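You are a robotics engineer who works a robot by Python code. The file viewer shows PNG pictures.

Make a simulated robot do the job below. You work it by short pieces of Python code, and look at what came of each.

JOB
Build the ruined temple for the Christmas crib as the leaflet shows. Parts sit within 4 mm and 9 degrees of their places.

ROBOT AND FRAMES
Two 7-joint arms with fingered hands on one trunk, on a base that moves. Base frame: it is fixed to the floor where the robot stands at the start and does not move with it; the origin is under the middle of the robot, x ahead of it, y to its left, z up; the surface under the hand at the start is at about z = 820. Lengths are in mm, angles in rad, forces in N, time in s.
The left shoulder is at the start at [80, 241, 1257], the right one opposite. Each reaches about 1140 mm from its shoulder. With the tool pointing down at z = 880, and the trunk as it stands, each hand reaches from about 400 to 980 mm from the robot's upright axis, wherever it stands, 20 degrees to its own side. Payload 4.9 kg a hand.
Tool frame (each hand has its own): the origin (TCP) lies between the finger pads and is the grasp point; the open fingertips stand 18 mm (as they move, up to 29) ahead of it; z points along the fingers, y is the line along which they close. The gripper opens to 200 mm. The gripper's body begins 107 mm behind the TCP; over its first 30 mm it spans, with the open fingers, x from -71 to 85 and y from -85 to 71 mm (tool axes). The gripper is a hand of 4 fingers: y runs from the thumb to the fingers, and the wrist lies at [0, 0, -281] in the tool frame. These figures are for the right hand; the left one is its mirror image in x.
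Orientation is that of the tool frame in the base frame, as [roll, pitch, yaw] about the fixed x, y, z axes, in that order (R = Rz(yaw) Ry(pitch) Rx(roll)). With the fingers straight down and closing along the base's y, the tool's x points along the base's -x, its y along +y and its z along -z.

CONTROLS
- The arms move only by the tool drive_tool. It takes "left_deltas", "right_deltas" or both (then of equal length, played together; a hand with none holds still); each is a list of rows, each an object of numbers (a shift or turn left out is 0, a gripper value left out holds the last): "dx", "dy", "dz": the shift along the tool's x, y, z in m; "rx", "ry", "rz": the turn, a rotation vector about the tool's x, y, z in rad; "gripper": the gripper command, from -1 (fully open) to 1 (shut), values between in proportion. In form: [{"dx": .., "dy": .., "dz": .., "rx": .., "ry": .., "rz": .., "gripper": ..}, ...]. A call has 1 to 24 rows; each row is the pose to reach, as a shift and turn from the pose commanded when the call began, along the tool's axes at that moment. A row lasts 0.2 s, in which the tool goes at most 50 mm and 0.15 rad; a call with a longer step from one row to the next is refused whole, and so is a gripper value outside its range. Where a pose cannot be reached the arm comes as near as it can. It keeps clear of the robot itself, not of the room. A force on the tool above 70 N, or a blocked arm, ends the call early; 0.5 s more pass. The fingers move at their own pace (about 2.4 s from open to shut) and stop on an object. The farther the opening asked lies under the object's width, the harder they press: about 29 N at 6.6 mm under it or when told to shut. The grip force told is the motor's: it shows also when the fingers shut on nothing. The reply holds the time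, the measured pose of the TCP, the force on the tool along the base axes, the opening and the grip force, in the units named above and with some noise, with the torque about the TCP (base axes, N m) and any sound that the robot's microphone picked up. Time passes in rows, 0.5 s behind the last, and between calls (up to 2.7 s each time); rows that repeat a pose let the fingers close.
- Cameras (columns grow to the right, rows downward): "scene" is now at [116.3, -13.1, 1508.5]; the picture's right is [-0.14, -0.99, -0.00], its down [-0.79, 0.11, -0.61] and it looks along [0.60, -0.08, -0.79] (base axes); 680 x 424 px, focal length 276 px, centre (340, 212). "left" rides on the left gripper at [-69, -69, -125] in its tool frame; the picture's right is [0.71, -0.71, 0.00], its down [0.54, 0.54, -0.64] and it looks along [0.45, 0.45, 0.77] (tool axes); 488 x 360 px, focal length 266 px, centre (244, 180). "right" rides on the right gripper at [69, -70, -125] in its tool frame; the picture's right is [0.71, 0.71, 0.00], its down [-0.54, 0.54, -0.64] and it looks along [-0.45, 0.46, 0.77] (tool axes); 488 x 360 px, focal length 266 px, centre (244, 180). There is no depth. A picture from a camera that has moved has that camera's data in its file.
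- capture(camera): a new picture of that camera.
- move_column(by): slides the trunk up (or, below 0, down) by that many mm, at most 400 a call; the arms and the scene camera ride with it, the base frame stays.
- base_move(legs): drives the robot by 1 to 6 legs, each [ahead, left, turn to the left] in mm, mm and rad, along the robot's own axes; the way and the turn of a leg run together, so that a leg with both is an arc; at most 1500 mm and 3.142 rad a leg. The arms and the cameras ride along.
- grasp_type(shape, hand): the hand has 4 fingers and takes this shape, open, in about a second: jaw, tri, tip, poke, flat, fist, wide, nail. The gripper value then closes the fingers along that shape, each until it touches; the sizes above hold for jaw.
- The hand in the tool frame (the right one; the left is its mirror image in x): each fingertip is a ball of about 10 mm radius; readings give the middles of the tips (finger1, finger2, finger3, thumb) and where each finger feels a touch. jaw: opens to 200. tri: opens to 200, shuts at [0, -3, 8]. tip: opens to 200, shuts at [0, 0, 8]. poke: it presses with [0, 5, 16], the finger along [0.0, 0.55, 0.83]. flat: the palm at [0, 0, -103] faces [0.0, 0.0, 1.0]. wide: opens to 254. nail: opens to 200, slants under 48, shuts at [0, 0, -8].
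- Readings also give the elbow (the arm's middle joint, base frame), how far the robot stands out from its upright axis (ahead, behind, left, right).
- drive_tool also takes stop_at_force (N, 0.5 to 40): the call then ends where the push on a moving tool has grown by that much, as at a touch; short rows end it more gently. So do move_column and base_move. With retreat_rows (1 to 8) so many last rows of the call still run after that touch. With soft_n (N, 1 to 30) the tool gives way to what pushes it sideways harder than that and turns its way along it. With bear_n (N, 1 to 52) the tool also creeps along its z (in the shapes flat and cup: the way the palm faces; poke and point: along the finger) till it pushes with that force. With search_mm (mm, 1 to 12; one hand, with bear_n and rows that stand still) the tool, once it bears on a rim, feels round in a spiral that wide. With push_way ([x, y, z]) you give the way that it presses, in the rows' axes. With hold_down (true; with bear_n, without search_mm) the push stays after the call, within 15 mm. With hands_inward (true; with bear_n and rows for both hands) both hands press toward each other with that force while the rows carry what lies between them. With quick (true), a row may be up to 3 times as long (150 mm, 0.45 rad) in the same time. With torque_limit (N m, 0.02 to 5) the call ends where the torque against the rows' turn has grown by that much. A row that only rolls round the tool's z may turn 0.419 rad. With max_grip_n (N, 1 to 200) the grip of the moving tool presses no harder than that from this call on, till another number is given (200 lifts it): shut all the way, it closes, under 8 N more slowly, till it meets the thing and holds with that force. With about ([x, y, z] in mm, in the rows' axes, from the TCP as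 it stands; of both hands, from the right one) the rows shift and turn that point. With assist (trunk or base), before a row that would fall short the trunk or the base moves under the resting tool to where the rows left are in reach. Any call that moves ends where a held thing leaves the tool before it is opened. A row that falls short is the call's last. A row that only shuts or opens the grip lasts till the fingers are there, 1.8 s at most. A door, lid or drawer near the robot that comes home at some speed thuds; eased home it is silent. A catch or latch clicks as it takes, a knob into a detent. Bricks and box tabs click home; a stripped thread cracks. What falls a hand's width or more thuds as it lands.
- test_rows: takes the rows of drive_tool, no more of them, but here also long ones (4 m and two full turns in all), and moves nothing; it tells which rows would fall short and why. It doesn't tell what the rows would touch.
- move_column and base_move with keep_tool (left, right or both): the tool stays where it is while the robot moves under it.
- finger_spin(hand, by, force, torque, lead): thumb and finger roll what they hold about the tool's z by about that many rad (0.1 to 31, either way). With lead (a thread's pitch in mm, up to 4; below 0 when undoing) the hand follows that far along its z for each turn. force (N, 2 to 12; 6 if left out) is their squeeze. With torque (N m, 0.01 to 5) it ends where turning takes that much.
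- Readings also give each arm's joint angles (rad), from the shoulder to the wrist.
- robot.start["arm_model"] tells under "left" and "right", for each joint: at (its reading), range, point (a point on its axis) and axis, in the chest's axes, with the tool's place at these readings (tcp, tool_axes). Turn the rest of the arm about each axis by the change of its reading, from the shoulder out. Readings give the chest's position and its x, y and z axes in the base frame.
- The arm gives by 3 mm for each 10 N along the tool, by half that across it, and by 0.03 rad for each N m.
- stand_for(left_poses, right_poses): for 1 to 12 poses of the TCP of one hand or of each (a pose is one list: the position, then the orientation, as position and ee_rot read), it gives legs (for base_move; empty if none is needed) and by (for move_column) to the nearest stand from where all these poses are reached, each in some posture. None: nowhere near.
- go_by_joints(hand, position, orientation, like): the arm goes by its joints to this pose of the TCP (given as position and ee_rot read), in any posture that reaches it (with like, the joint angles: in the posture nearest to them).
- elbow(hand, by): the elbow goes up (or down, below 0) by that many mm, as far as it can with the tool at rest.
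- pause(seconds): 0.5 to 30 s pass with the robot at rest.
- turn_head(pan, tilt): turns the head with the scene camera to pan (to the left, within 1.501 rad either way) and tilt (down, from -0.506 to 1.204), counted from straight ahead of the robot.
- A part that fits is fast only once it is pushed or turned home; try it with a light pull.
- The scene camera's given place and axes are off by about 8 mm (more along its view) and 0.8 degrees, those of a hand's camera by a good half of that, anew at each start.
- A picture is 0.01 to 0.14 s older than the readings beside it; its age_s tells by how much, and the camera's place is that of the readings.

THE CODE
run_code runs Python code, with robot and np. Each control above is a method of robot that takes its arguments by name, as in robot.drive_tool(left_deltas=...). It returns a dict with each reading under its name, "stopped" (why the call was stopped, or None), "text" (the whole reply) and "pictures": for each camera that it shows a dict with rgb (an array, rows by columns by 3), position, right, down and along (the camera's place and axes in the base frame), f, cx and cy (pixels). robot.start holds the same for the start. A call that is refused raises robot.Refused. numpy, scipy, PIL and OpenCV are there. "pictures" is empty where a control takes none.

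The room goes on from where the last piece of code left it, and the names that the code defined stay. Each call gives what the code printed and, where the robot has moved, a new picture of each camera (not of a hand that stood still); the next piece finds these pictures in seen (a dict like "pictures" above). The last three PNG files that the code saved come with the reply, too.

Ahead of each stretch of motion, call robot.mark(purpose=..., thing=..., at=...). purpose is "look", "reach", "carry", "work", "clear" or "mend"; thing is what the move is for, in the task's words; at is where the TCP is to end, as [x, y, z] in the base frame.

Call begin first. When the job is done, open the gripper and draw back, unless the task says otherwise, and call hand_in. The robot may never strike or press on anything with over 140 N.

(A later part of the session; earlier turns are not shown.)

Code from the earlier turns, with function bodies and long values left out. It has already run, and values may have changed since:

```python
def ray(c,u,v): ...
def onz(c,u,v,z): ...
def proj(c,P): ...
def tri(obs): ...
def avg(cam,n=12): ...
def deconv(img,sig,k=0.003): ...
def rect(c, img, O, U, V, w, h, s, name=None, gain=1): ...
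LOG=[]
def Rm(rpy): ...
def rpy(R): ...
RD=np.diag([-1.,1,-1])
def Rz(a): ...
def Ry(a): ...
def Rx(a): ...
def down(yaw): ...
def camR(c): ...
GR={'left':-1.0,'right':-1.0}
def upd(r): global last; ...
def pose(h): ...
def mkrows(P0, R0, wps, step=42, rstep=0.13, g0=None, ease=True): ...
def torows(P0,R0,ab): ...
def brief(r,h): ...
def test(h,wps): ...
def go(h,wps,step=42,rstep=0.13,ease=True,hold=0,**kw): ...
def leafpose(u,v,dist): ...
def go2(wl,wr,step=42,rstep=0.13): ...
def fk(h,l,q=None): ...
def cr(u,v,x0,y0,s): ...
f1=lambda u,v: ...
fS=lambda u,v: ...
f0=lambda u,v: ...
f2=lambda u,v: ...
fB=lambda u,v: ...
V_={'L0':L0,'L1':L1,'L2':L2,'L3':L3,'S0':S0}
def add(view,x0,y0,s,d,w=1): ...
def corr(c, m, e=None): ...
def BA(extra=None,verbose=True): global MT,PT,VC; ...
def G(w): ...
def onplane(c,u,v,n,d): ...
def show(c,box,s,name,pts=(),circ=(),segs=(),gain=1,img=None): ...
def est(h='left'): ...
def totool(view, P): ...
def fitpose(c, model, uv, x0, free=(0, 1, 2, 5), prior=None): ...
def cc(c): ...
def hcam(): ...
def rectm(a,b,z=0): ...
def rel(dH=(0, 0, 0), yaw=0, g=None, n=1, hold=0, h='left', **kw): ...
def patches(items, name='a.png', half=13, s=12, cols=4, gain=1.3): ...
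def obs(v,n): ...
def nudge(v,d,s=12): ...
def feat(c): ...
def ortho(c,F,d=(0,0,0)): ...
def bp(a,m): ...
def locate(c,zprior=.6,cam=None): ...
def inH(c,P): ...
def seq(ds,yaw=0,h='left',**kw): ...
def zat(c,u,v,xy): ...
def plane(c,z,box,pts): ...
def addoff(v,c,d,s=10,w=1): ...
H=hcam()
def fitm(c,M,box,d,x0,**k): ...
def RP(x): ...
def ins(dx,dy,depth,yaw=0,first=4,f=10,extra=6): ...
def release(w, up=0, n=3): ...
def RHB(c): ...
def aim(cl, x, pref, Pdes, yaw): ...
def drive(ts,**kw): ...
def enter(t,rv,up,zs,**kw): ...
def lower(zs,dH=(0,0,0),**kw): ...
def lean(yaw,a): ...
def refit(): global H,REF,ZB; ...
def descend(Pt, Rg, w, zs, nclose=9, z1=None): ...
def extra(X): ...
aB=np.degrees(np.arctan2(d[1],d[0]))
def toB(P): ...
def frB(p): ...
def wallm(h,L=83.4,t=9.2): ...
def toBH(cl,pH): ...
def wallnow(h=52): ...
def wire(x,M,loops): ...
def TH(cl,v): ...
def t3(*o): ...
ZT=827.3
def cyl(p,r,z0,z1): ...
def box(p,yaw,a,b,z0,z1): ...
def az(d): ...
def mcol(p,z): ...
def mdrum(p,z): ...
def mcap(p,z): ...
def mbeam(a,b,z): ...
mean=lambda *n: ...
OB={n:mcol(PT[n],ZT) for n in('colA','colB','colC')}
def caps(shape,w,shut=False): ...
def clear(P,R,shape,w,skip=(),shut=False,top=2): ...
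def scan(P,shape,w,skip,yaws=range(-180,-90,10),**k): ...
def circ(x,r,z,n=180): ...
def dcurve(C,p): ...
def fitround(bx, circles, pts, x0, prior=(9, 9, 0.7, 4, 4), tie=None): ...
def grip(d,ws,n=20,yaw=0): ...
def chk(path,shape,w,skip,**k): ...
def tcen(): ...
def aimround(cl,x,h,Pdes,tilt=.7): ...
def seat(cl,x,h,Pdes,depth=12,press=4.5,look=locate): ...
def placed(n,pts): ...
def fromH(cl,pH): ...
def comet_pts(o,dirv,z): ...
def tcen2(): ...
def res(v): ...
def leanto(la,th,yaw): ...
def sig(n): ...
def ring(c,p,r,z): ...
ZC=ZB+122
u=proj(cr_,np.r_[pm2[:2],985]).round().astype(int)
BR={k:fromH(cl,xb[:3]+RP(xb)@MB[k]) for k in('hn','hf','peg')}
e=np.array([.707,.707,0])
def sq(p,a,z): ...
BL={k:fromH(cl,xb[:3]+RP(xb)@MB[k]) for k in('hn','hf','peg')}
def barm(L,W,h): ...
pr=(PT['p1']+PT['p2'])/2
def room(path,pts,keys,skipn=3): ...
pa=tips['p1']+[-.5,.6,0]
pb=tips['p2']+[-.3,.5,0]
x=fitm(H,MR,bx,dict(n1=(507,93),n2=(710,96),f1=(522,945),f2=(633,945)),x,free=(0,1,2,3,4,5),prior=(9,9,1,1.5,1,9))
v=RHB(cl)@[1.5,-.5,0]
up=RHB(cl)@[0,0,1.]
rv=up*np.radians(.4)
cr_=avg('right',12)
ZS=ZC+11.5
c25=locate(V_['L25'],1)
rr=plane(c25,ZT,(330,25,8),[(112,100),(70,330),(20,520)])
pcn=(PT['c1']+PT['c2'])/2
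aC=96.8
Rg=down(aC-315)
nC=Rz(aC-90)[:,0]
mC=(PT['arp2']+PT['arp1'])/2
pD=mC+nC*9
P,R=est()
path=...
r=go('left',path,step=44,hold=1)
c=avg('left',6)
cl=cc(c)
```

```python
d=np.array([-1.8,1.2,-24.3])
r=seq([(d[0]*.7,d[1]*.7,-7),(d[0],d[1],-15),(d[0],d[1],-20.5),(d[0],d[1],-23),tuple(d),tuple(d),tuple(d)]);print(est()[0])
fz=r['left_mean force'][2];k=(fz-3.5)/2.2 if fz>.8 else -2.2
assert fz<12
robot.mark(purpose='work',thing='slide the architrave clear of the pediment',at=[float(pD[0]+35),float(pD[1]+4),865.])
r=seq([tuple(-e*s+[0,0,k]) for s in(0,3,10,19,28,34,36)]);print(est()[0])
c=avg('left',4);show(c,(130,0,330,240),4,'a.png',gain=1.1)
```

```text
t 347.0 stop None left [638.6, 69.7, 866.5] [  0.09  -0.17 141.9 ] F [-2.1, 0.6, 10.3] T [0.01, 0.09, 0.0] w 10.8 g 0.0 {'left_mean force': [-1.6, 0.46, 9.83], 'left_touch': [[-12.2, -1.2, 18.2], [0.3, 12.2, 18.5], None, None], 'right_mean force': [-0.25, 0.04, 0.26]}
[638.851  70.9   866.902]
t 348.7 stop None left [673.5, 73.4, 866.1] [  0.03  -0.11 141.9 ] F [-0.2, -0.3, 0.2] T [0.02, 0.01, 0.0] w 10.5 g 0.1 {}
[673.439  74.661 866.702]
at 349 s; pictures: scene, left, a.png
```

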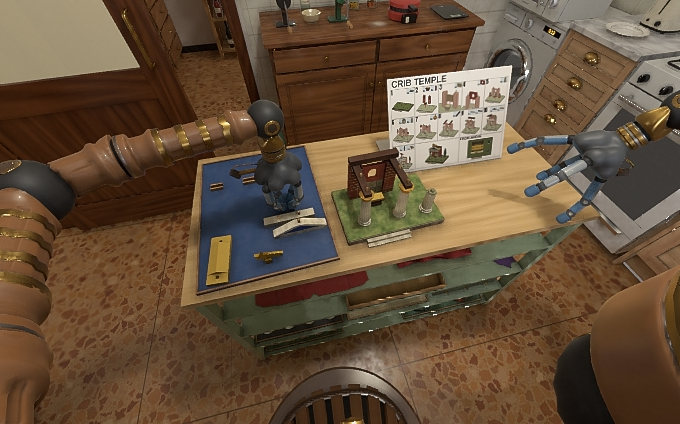

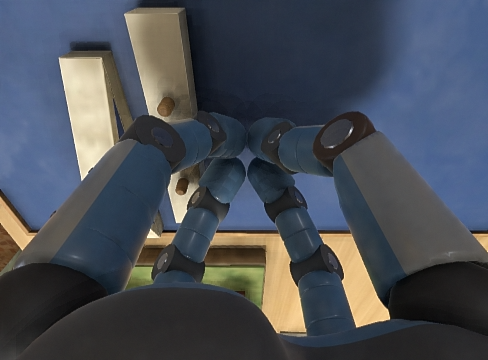

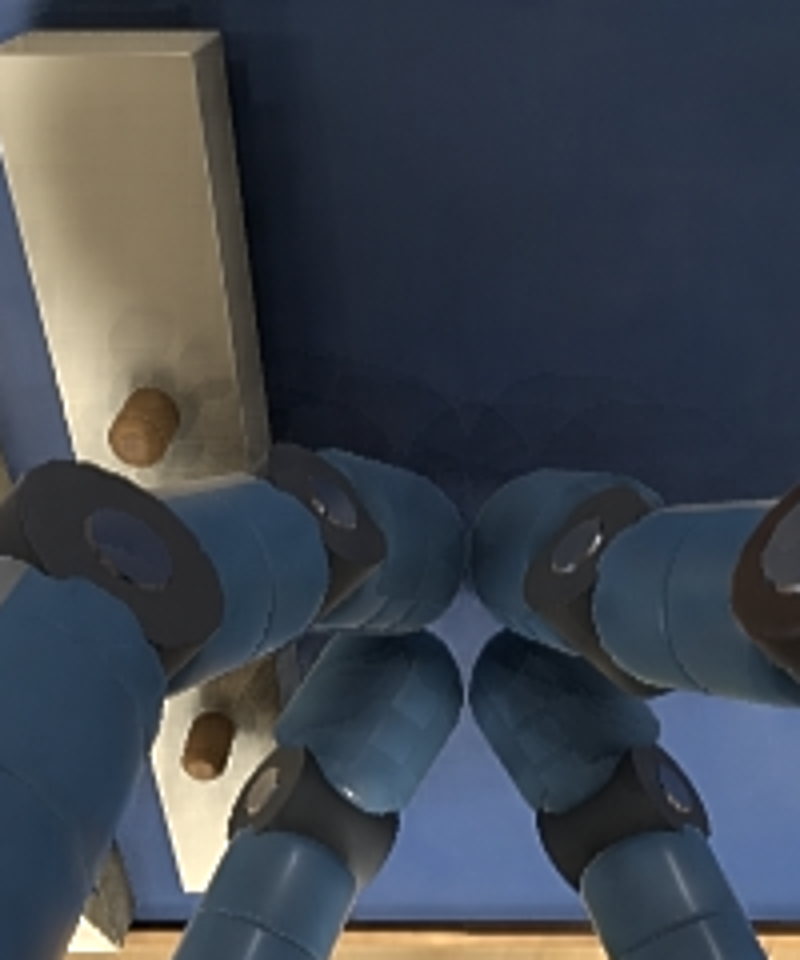

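```python
cl=cc(c);q=plane(cl,856.8,(130,0,4),[(138,446),(204,767)]);print(q,PT['arp2'],PT['arp1'])
mC2=np.r_[q.mean(0)[:2],846];t=inH(cl,mC2+nC*8);print(t)
robot.mark(purpose='mend',thing='slide the architrave clear of the pediment',at=[float(mC2[0]+44),float(mC2[1]+5),866.])
r=seq([(t[0]*.1,t[1]*.1,3),(t[0]*.5,t[1]*.5,4),(t[0]*.9,t[1]*.9,3.5),(t[0],t[1],1.5),(t[0],t[1],-.7),(t[0],t[1],-1)]);print(est()[0])
need=35-(mC2-mC)@nC
r=seq([tuple(-e*s*need/35) for s in(0,0,2,7,14,21,28,33,35)],bear_n=4);print(est()[0])
c=avg('left',4);show(c,(130,0,330,240),4,'a.png',gain=1.1)
```

```text
[[623.691  99.75  856.8  ]
 [630.989  39.576 856.8  ]] [625.115 100.815 856.758] [632.557  41.01  856.776]
[ 26.509  27.532 -21.423]
t 350.3 stop None left [635.2, 67.7, 868.6] [  0.03  -0.11 141.9 ] F [-0.1, -0.3, 3.3] T [-0.04, 0.06, -0.01] w 10.3 g 0.2 {'left_touch': [None, [-1.3, 13.2, 18.5], None, None]}
[635.689  68.811 868.602]
t 352.5 stop None left [672.7, 72.4, 863.6] [  0.03  -0.11 141.9 ] F [0.2, 0.6, 0.5] T [-0.01, 0.0, -0.03] w 10.5 g 0.1 {}
[672.889  73.211 864.002]
at 353 s; pictures: scene, a.png
```

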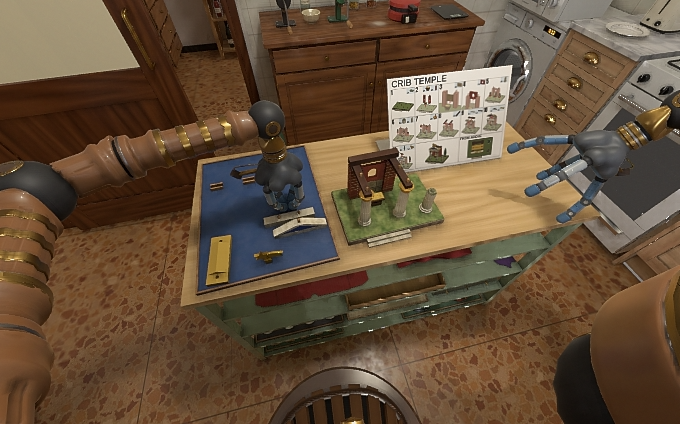

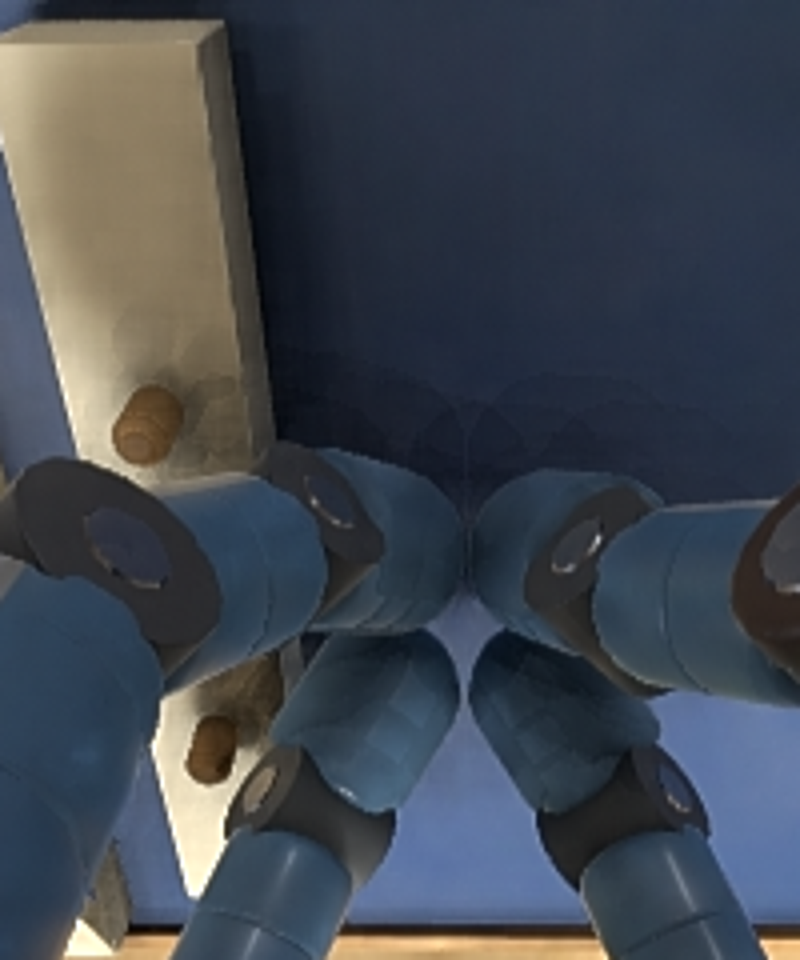

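```python
cl=cc(c);q=plane(cl,857.3,(130,0,4),[(140,445),(208,770)]);print(q)
mC=np.r_[((q.mean(0)+mC)/2)[:2],847];Rg=leanto(aC+90,5,aC-270)
Pg=np.r_[mC[:2],ZT+15.3]-Rg[:,2]*8
print(Pg,clear(Pg,Rg,'tip',166,('arch',),top=4),clear(Pg+[0,0,55],Rg,'tip',200,(),top=2))
print(clear(np.r_[pcn[:2],ZS]+Pg-np.r_[mC[:2],ZT],Rg,'tip',150,(),shut=True,top=2))
robot.mark(purpose='mend',thing='architrave, gripped by its ends instead',at=Pg.tolist())
P,R=est()
path=[(P+[0,0,22],R),(Pg+[12,0,56],Rg),(Pg+[0,0,56],Rg)]
assert chk(path,'jaw',10,())>2
r=go('left',path,step=36)
r=upd(robot.grasp_type(shape='tip',hand='left'));GR['left']=-1;print(r['left_fingertips'])
c=avg('left',6);cl=cc(c);V_['L30']=c;print(est()[0])
show(c,(100,0,400,240),4,'a.png',gain=1.1,pts=[proj(cl,PT[k]) for k in('ar1','ar2','ar3','ar4','arp1','arp2','ped')])
```

```text
[[624.815  99.782 857.3  ]
 [632.205  40.249 857.3  ]]
[627.981  70.381 850.57 ] [(1.6, 'rimR'), (18.7, 'ped'), (21.9, 'comet'), (67.2, 'roof')] [(47.7, 'comet'), (50.5, 'ped')]
[(1.1, 'rear*'), (14.0, 'beamA*')]
least room (12.5, 'arch', [673.0, 73.0, 870.0])
t 354.7 stop None left [628.3, 71.8, 907.8] [  -0.09    5.16 -173.35] F [0.6, 0.1, -0.2] T [0.02, 0.03, 0.01] w 10.5 g 0.1 {}
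[[-141.2, 0.6, -8.2], [0.3, 101.7, 11.0], [139.0, 0.1, -6.6], [1.4, -106.0, 10.3]]
[628.898  72.551 907.719]
at 356 s; pictures: scene, left, a.png
```

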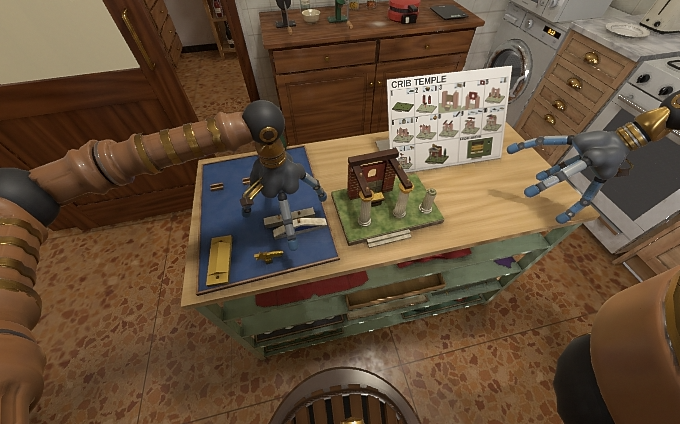

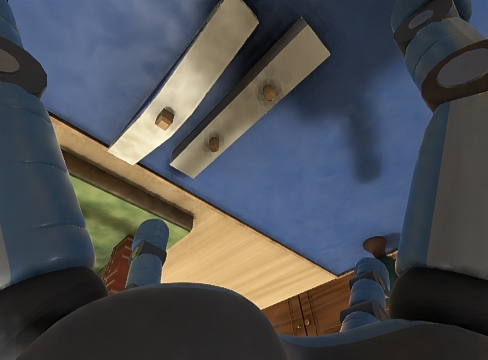

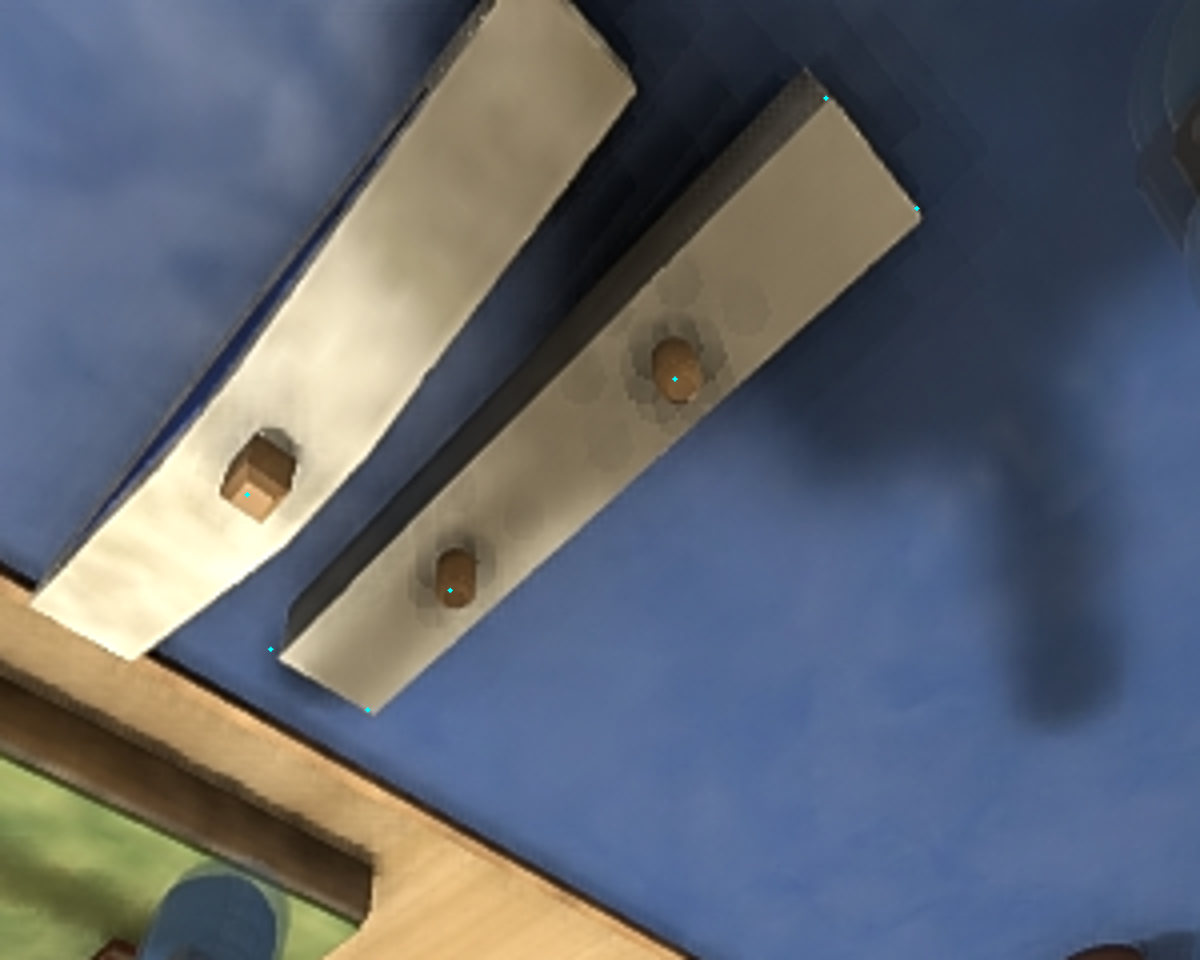

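```python
bx=(100,0,4)
for zt in(846,847.3,848.5):
    Q=plane(cl,zt,bx,[(829,99),(922,216),(278,657),(374,715)])
    print(zt,'L',np.linalg.norm(Q[0]+Q[1]-Q[2]-Q[3])/2,'W',np.linalg.norm(Q[0]-Q[1]),np.linalg.norm(Q[2]-Q[3]),Q.mean(0),az(Q[0]+Q[1]-Q[2]-Q[3]),zat(cl,*cr(805,68,*bx),Q[0]),zat(cl,*cr(290,607,*bx),Q[2]))
    ax_=(Q[0]+Q[1]-Q[2]-Q[3]);ax_/=np.linalg.norm(ax_)
    for zp in(10,11,12):
        pp=plane(cl,zt+zp,bx,[(680,387),(456,596)]);print('   ',zp,((pp-Q.mean(0))@ax_).round(1),((pp-Q.mean(0))@np.cross(ax_,[0,0,1])).round(1))
show(c,(95,0,270,175),7,'a.png',gain=1.1)
```

```text
846 L 150.47955493781046 W 25.73080907825433 26.19692600506451 [630.098  71.    846.   ] 97.22458130786985 (np.float64(827.3), np.float64(0.5)) (np.float64(827.7), np.float64(0.2))
    10 [ 29.6 -30.8] [0.9 0.8]
    11 [ 29.9 -30.2] [0.4 0.3]
    12 [ 30.1 -29.7] [-0.  -0.1]
847.3 L 149.41775467431307 W 25.549249663949904 26.012077618541156 [629.485  71.416 847.3  ] 97.22458130786984 (np.float64(828.7), np.float64(0.5)) (np.float64(829.1), np.float64(0.2))
    10 [ 29.5 -30.6] [0.8 0.7]
    11 [ 29.7 -30. ] [0.4 0.3]
    12 [ 29.9 -29.4] [-0.1 -0.2]
848.5 L 148.43763135416157 W 25.381656358438203 25.841448338673487 [628.919  71.799 848.5  ] 97.22458130786983 (np.float64(830.0), np.float64(0.5)) (np.float64(830.4), np.float64(0.2))
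    10 [ 29.3 -30.3] [0.8 0.7]
    11 [ 29.5 -29.7] [0.4 0.2]
    12 [ 29.7 -29.2] [-0.1 -0.2]
at 356 s; pictures: a.png
```

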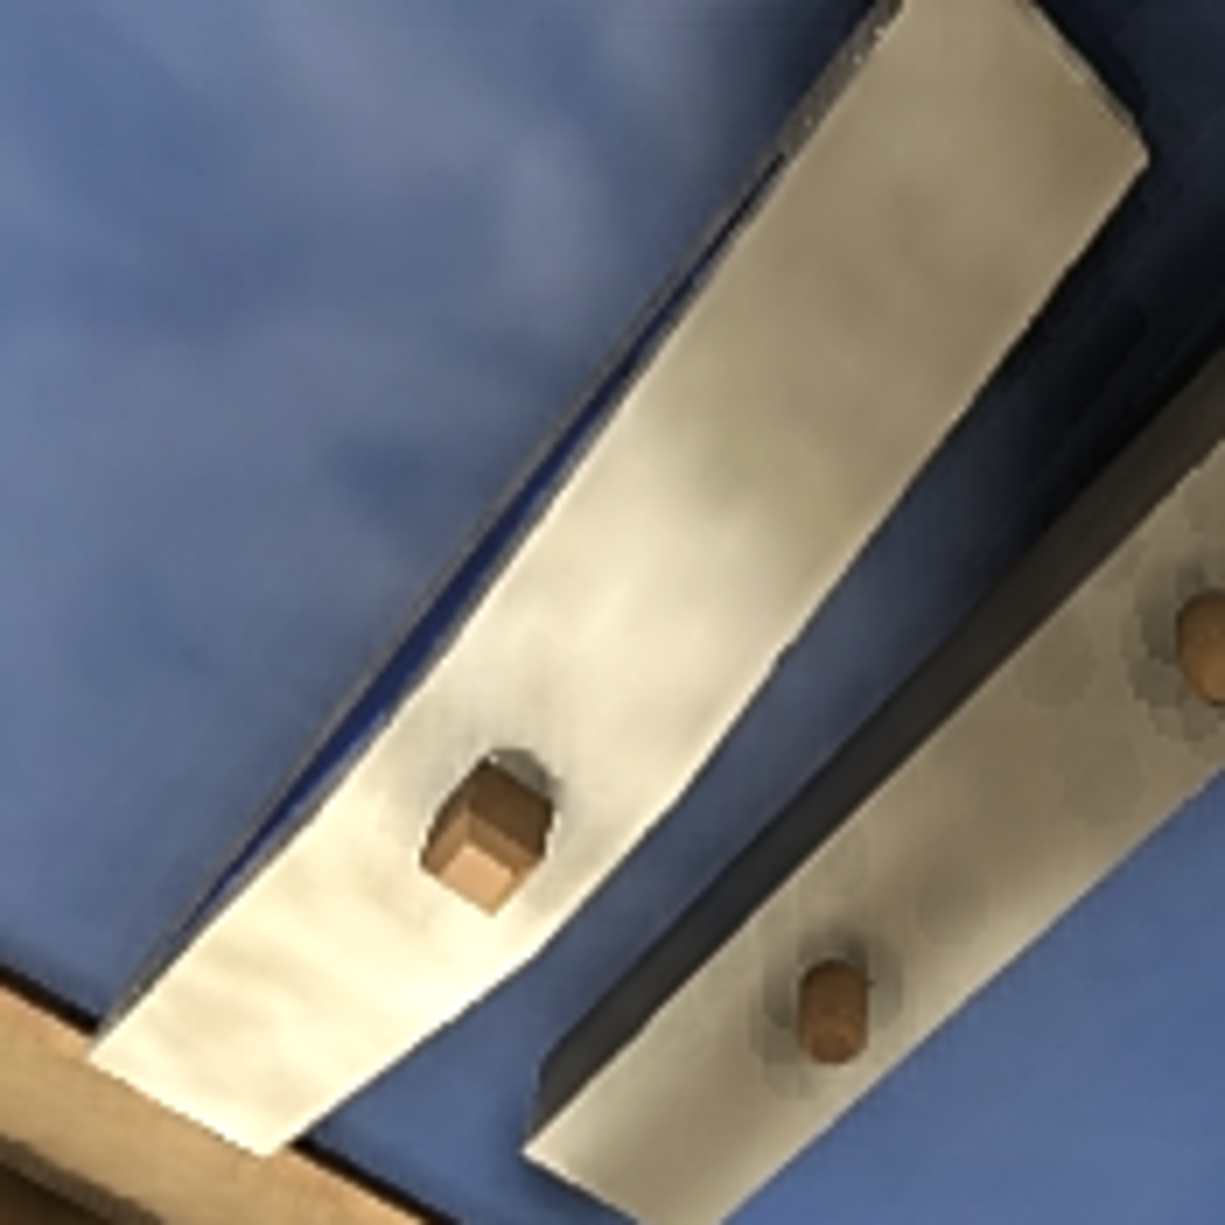

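```python
aC=97.2;mC=np.array([629.8,71.2,846.5]);Rg=leanto(aC+90,5,aC-270);Pg=np.r_[mC[:2],ZT+14.8]-Rg[:,2]*8
MC=barm(150,26,18.7);MC.update(pl=(30,0,11.6),pr=(-30,0,11.6),f1b=(-75,13,-18.7),f2b=(-75,-13,-18.7))
robot.mark(purpose='reach',thing='architrave',at=Pg.tolist())
r=descend(Pg,Rg,166,[32,20,10,3,0,0],nclose=4)
c=avg('left',6);cl=cc(c);print(inH(cl,mC))
show(c,(120,0,420,270),4,'a.png',gain=1.1)
```

```text
t 357.8 stop None left [628.8, 69.4, 851.8] [  -0.21    4.93 -172.9 ] F [-0.2, -0.4, 0.7] T [0.03, 0.0, -0.01] w 166.1 g 0.0 {}
[[-145.5, 0.0, -11.6], [-0.1, 91.8, 9.9], [146.4, -0.3, -13.0], [0.3, -93.1, 8.8]] [628.436  70.304 851.721]
[-1.375  0.103 -5.285]
at 358 s; pictures: scene, left, a.png
```

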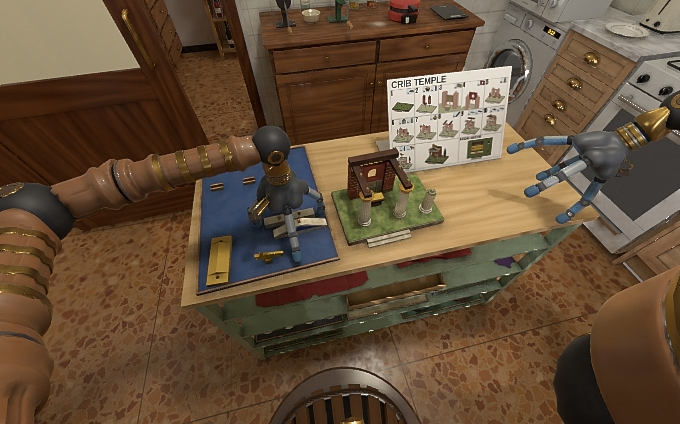

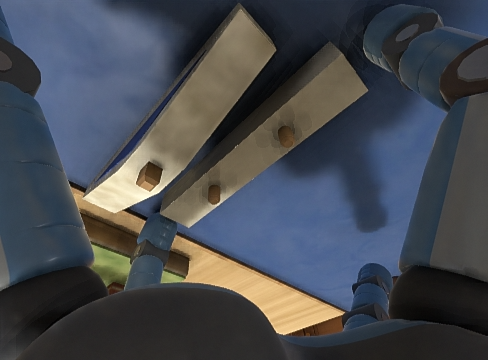

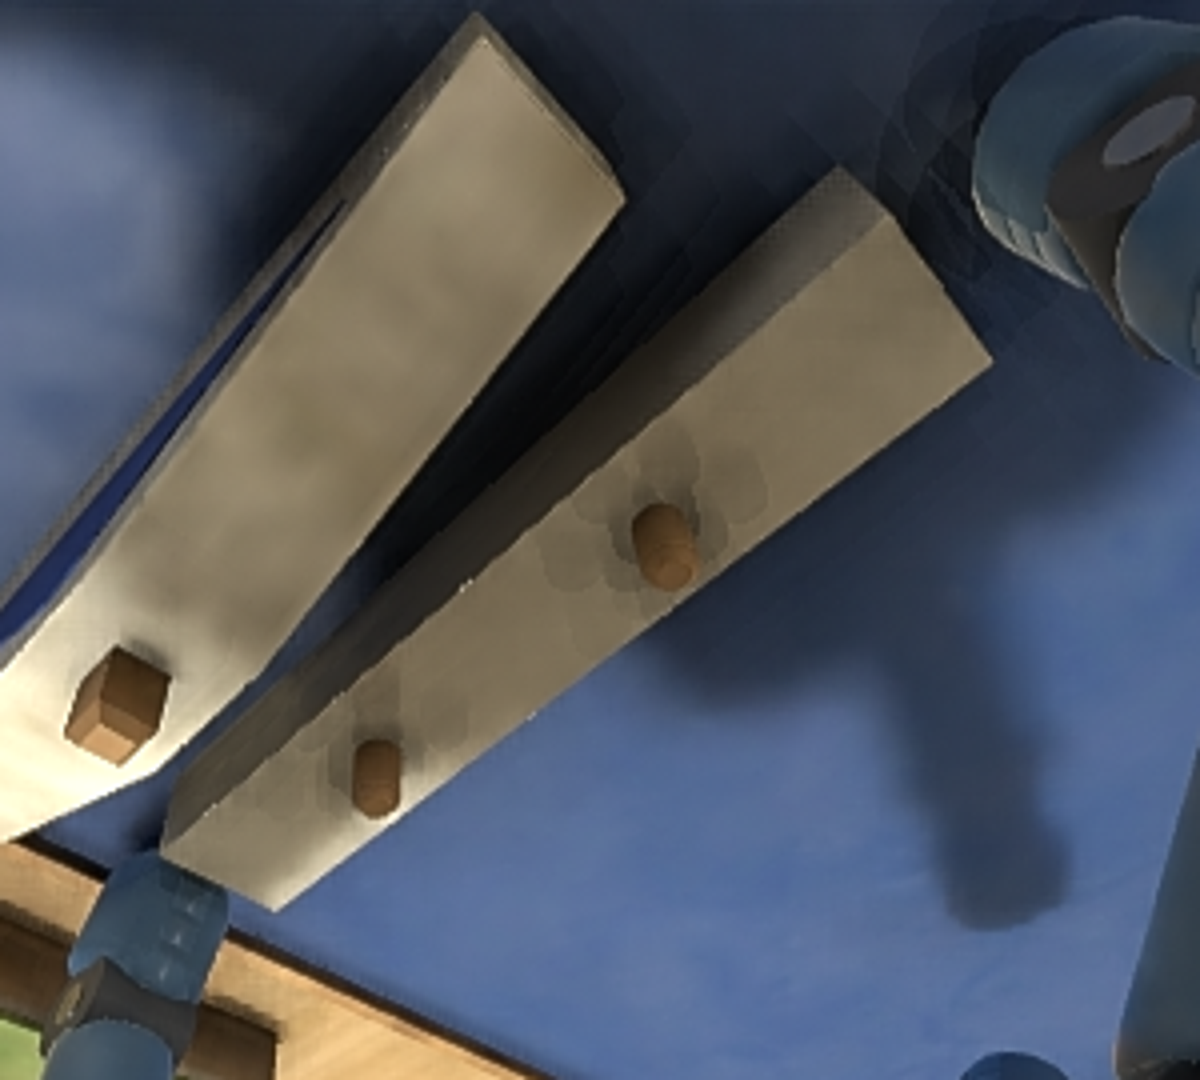

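```python
bx=(120,0,4)
x=fitm(H,MC,bx,dict(n1=(891,214),n2=(993,361),f1=(160,853),f2=(276,911),n1b=(838,165),f1b=(176,783),pl=(675,573),pr=(377,804)),[0,0,-5,-5,0,-90],free=(0,1,2,3,4,5),prior=(9,9,3,9,3,9))
mid=x[:3]+RP(x)@[0,0,-4.5];print(mid)
d=(mid[0],mid[1]+.6,0)
r=seq([d+(G(160),),d+(G(155),),d+(G(152),),d+(G(143),),d+(G(143),),d+(G(143),)],max_grip_n=12);print(r['left_fingertips'],est()[0])
c=avg('left',6);show(c,(120,0,420,270),4,'a.png',gain=1.1)
```

```text
fit [ -0.54   0.29  -4.01   5.21   0.49 -89.95] sd [0.12 0.08 0.23 0.42 0.19 0.1 ] res [-0.5 -0.1  0.1  0.1 -0.2  0.4  0.3  0.2  0.4  0.1 -0.3 -0.9 -0.1 -0.2  0.4  0.2]
[-0.13   0.329 -8.495]
t 360.1 stop None left [628.0, 69.4, 848.8] [  -0.21    4.93 -172.9 ] F [-0.1, 0.5, -0.2] T [0.07, 0.01, -0.03] w 143.6 g 3.5 {'left_mean force': [-0.13, -0.12, -0.12], 'left_touch': [None, [0.1, 73.3, 8.3], None, [0.3, -75.9, 8.1]], 'right_mean force': [0.02, -0.12, 0.04]}
[[-128.9, 0.0, -0.5], [-0.5, 80.6, 7.7], [124.2, 0.6, 2.8], [0.2, -83.7, 8.6]] [628.086  70.304 849.521]
at 360 s; pictures: scene, left, a.png
```

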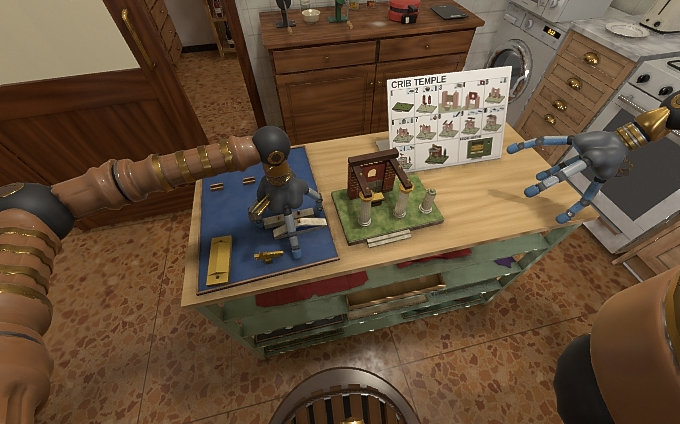

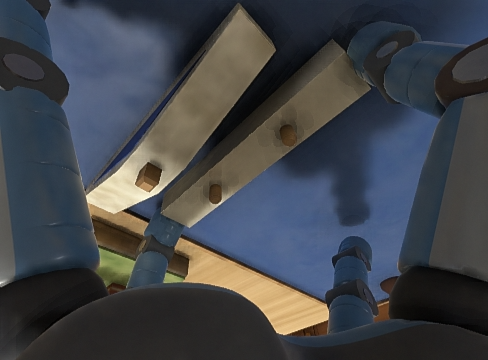

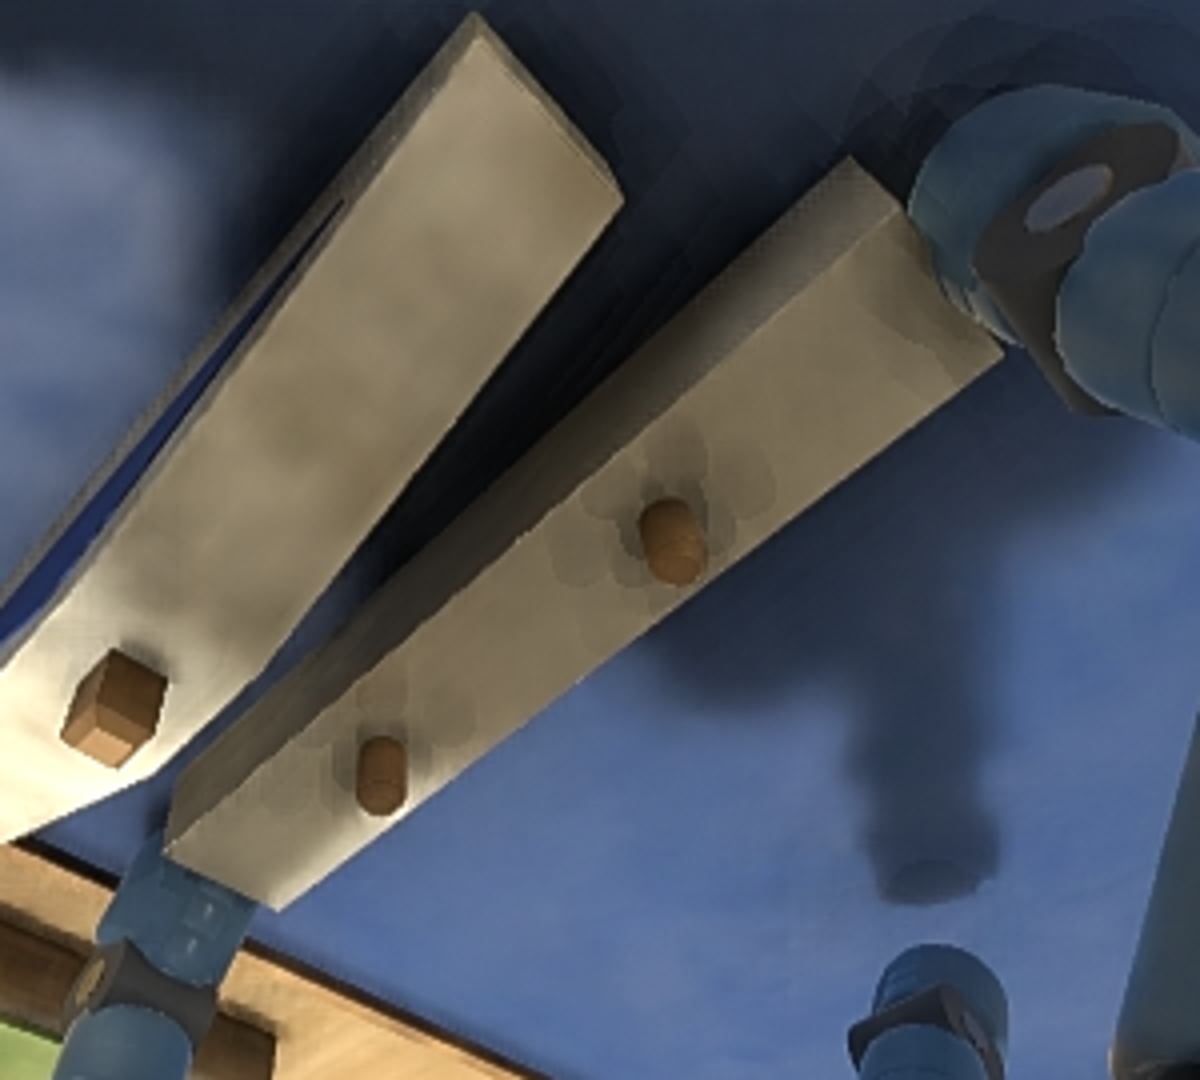

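```python
r=seq([(0,0,0,1),(0,0,0,1)],max_grip_n=12);print(r['left_fingertips'])
assert r['left_grasp_force']>9
robot.mark(purpose='carry',thing='architrave',at=[float(pcn[0]),float(pcn[1]),ZS+22])
up=RD@pose('left')[1].T@[0,0,1.];bk=RD@pose('left')[1].T@nC
r=drive([(up*z+bk*b,(0,0,0)) for z,b in((5,0),(15,1),(30,3),(48,5))]);print(r['left_fingertips'],est()[0])
c=avg('left',6);show(c,(120,0,420,270),4,'a.png',gain=1.1)
```

```text
t 360.9 stop None left [627.7, 69.2, 849.0] [  -0.26    4.93 -173.01] F [0.1, -0.7, 0.3] T [-0.01, 0.14, -0.01] w 143.1 g 11.4 {'left_mean force': [-0.13, 0.47, 0.1], 'left_touch': [[-126.2, 0.0, 10.8], [0.3, 73.6, 7.9], None, [0.4, -75.9, 8.2]], 'right_mean force': [0.02, 0.19, -0.09]}
[[-126.1, 0.2, 2.1], [-0.5, 80.6, 7.7], [126.7, -0.4, 2.1], [-0.3, -83.1, 7.7]]
t 362.1 stop None left [632.5, 70.8, 898.5] [  -0.03    4.98 -172.84] F [-0.6, -0.2, -0.2] T [-0.02, 0.02, 0.02] w 143.1 g 11.7 {'left_touch': [None, [0.4, 74.1, 8.1], None, [0.2, -75.6, 7.8]]}
[[-123.2, 0.5, 4.4], [-0.5, 80.6, 7.7], [124.3, -0.2, 2.9], [-0.3, -83.1, 7.7]] [632.238  71.518 898.314]
at 362 s; pictures: scene, left, a.png
```

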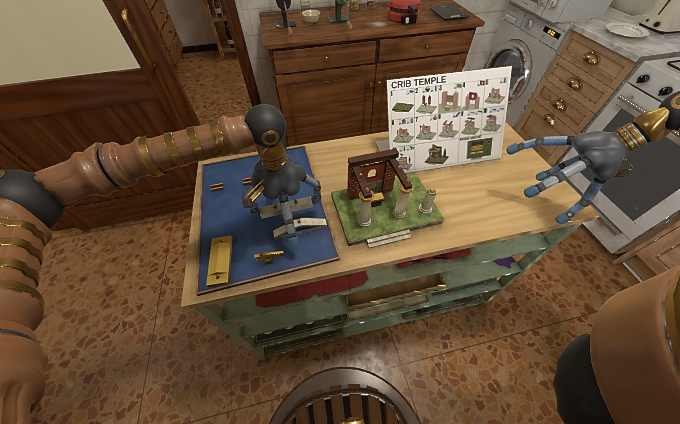

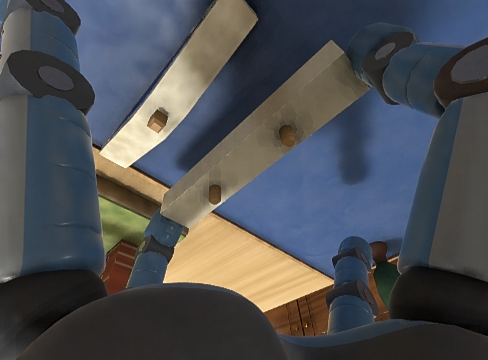

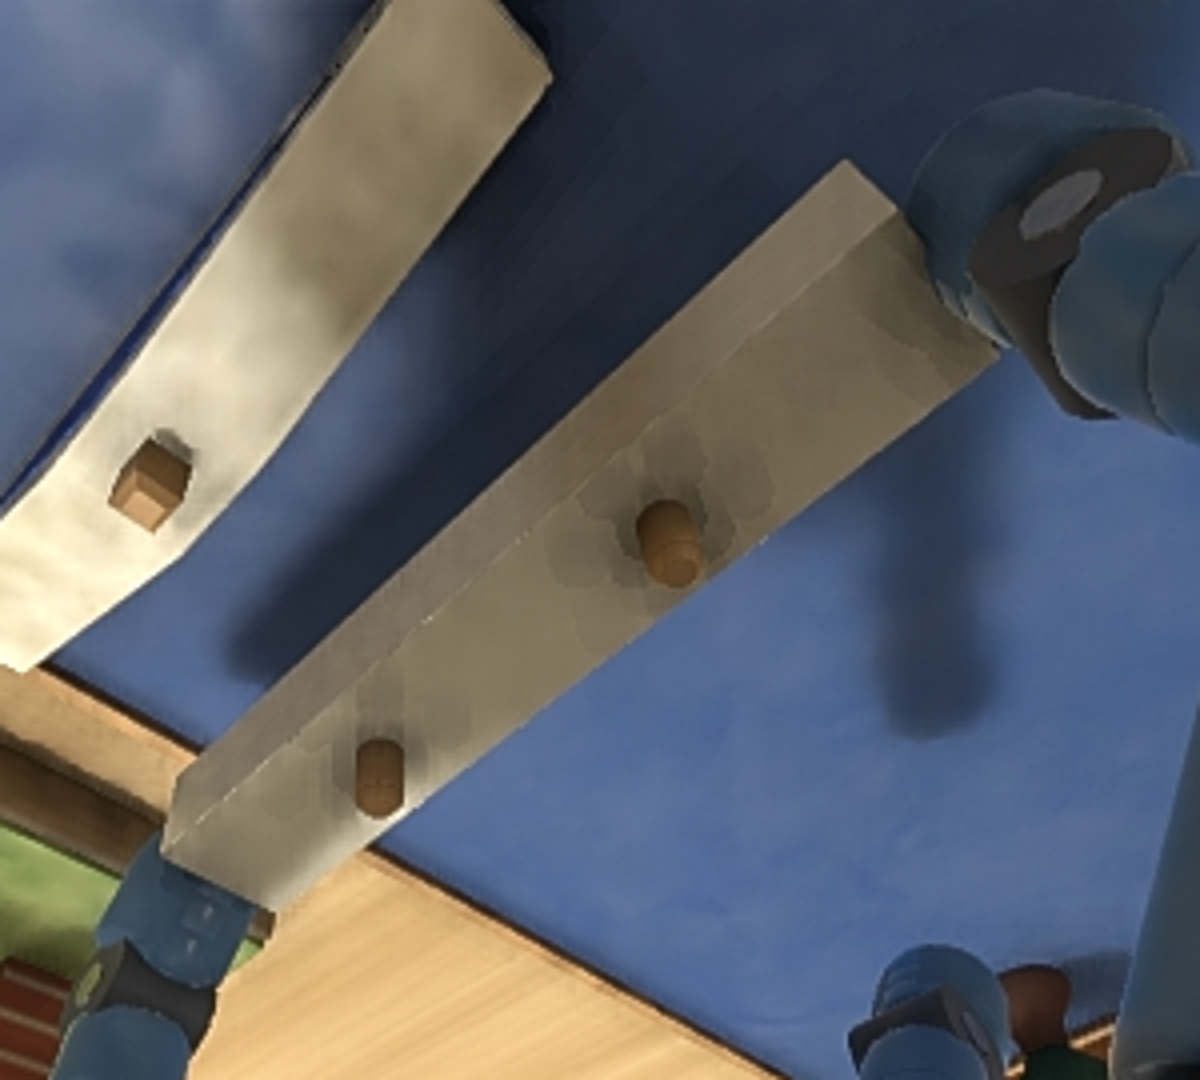

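```python
x=fitm(H,MC,bx,dict(n1=(898,209),n2=(999,356),f1=(163,852),f2=(277,911),n1b=(846,159),f1b=(178,780),pl=(679,570),pr=(380,802)),x,free=(0,1,2,3,4,5),prior=(9,9,3,9,3,9))
ca=np.array([576.1,-147.7,989]);cb=np.array([588.2,-258.3,989]);pcn=(ca+cb)/2
Rh=Rz(az(ca-cb))@RP(x).T;Rg=Rh@RD;hv=pcn+[0,0,11]-Rh@(x[:3]+RP(x)@[0,0,-18.7]);print(hv)
robot.mark(purpose='carry',thing='architrave',at=(hv-[0,0,23]).tolist())
P,R=est()
path=[(P+[0,0,60],R),((605,35,1035),Rg),((590,-40,1048),Rg),(hv+[0,25,22],Rg),(hv+[0,0,12],Rg),(hv,Rg)]
assert chk(path,'tip',150,('arch',),shut=True)>8
assert room(path,box([0,0],x[5],150,26,-22,-3),('pierL','rear*','beamA*','beamB*','capA*','capB*','ped'))>12
r=go('left',path,step=36,rstep=.11,hold=1);print(r['left_fingertips'])
c=avg('left',8);cl=locate(c,1);V_['L31']=c;print(est()[0])
show(c,(120,0,420,270),4,'a.png',gain=1.1,pts=[proj(cl,q['peg']) for q in(BL,BR)],segs=[ring(cl,ca,19.7,ZC),ring(cl,cb,19.7,ZC)])
cr_=avg('right',12);show(cr_,(u[0]-40,u[1]-35,u[0]+80,u[1]+45),9,'b.png',img=deconv(cr_['img'],.9),gain=1.4)
```

```text
fit [ -0.41  -0.59  -3.65   5.12   0.42 -89.94] sd [0.12 0.08 0.22 0.41 0.18 0.1 ] res [-0.5 -0.3  0.3  0.3 -0.5  0.3  0.6 -0.1  0.   0.3 -0.3 -0.6  0.1 -0.2  0.4  0.3]
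[ 581.492 -203.695 1022.292]
least room (23.6, 'rear*', [581.0, -204.0, 1022.0])
load room [ 28  33  39  45  52  60  67  73  80  87  95 101  98  96  94  91  84  79  74  68  61  55  50  44  39  36  35  35  34  34  34  34  34  33  33  33  33  31  28
  24  17  13]
t 365.2 stop None left [582.4, -203.2, 1020.0] [  -0.55    5.27 -173.93] F [-0.3, -0.3, -0.1] T [0.02, 0.0, -0.02] w 143.0 g 11.7 {'left_touch': [None, [-0.1, 74.4, 8.2], None, [0.2, -76.3, 7.5]]}
[[-123.2, 0.5, 4.4], [-0.5, 80.6, 7.7], [124.3, -0.2, 2.9], [-0.3, -83.1, 7.7]]
locate [ 0.93 -1.46 -0.24] n 20272 ncc 0.91
[ 582.487 -202.613 1020.707]
at 365 s; pictures: scene, left, a.png, b.png
```

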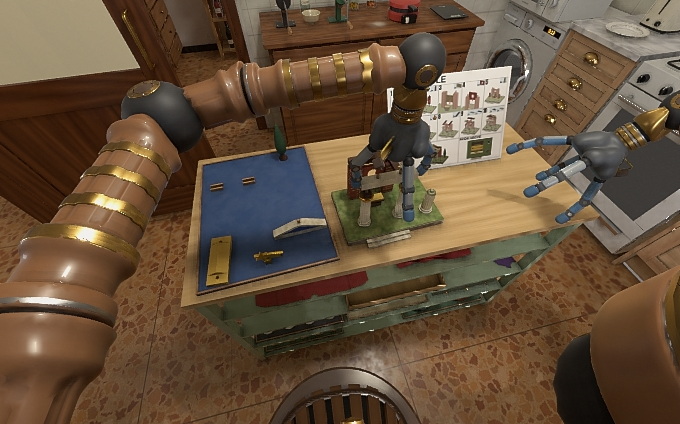

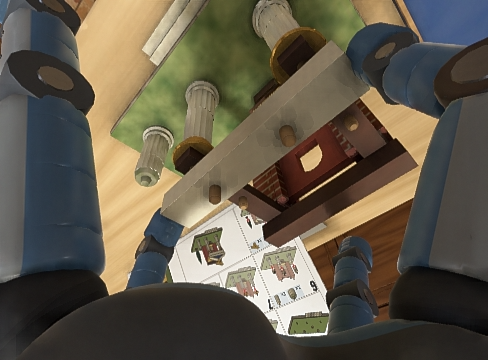

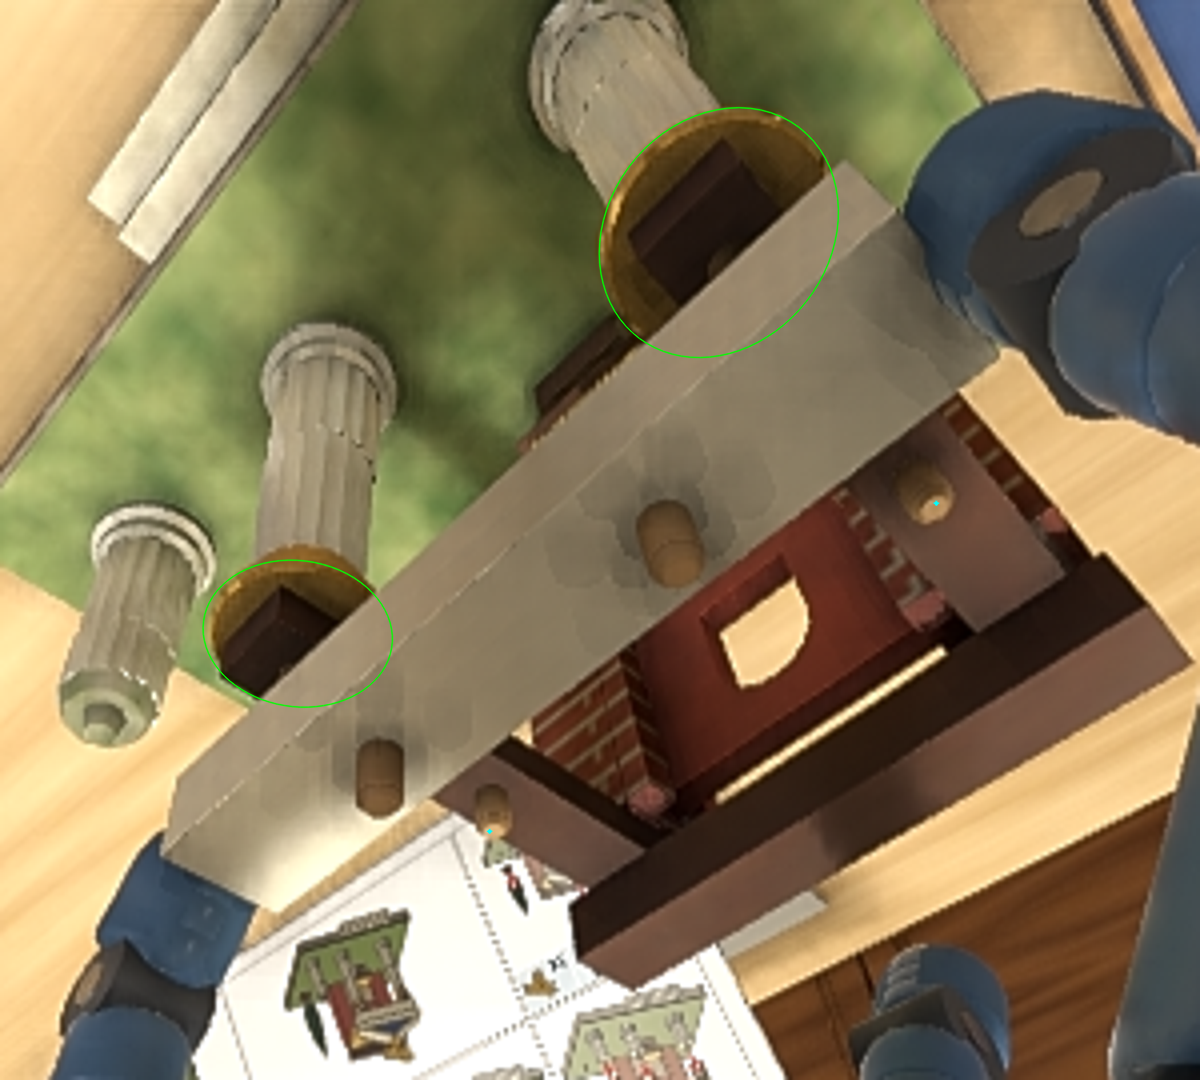

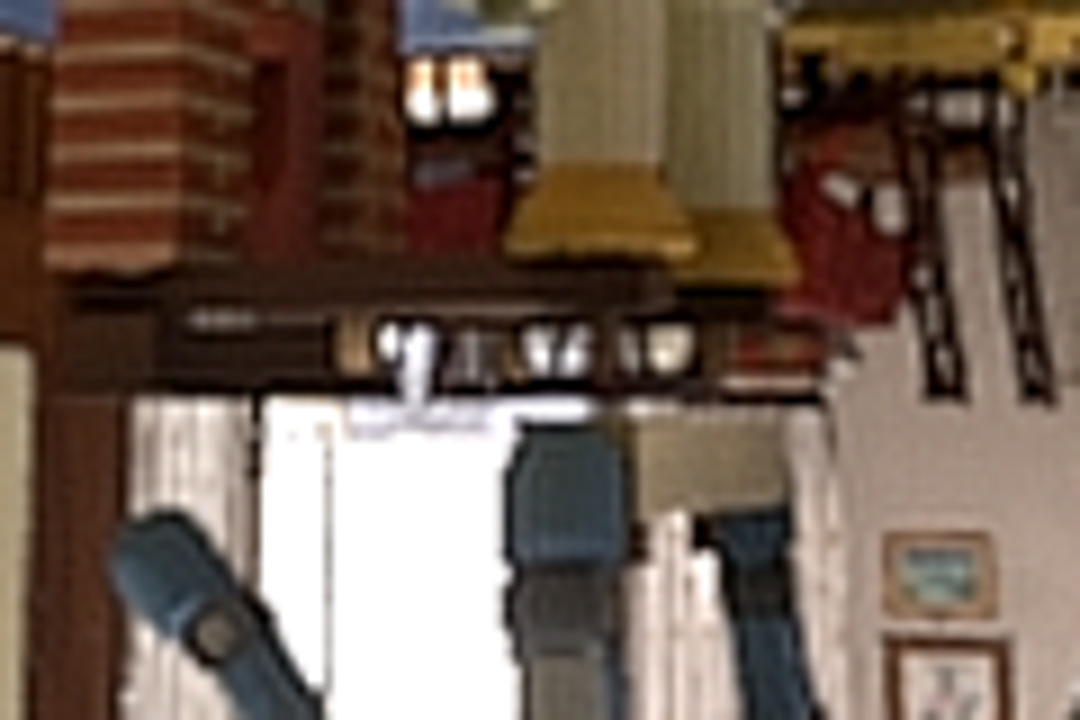

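```python
c=avg('left',16)
def rect_(p,q,L,W,z):
    m=(p+q)/2;a=(p-q)/np.linalg.norm((p-q)[:2]);a[2]=0;n=np.cross([0,0,1],a)
    return np.array([np.r_[m[:2],z]+a*i*L/2+n*j*W/2 for i,j in((1,1),(1,-1),(-1,-1),(-1,1),(1,1))])
show(c,(262,18,342,98),11,'a.png',gain=2.6,segs=[ring(cl,ca,19.7,ZC),ring(cl,ca,4,ZS),proj(cl,rect_(BL['hn'],BL['hf'],132,19.4,ZS))])
show(c,(162,128,222,188),14,'b.png',gain=2.6,segs=[ring(cl,cb,19.7,ZC),ring(cl,cb,4,ZS),proj(cl,rect_(BR['hn'],BR['hf'],132,19.4,ZS))])
x=fitm(H,MC,bx,dict(n1=(897,210),n2=(999,356),f1=(162,852),f2=(277,911),n1b=(845,160),f1b=(178,780),pl=(678,571),pr=(380,803)),x,free=(0,1,2,3,4,5),prior=(9,9,3,9,3,9))
for s_,p_ in((55.1,ca),(-55.1,cb)):
    q=fromH(cl,x[:3]+RP(x)@[s_,0,-18.7]);print(q,q-p_)
```

```text
fit [ -0.39  -0.47  -3.58   5.17   0.33 -89.9 ] sd [0.12 0.08 0.22 0.41 0.18 0.1 ] res [-0.5 -0.4  0.2  0.5 -0.3  0.4  0.5 -0.1  0.1  0.1 -0.3 -0.5  0.1 -0.2  0.2  0.2]
[ 578.059 -148.175  999.056] [ 1.959 -0.475 10.056]
[ 590.049 -257.721  998.784] [1.849 0.579 9.784]
at 365 s; pictures: a.png, b.png
```

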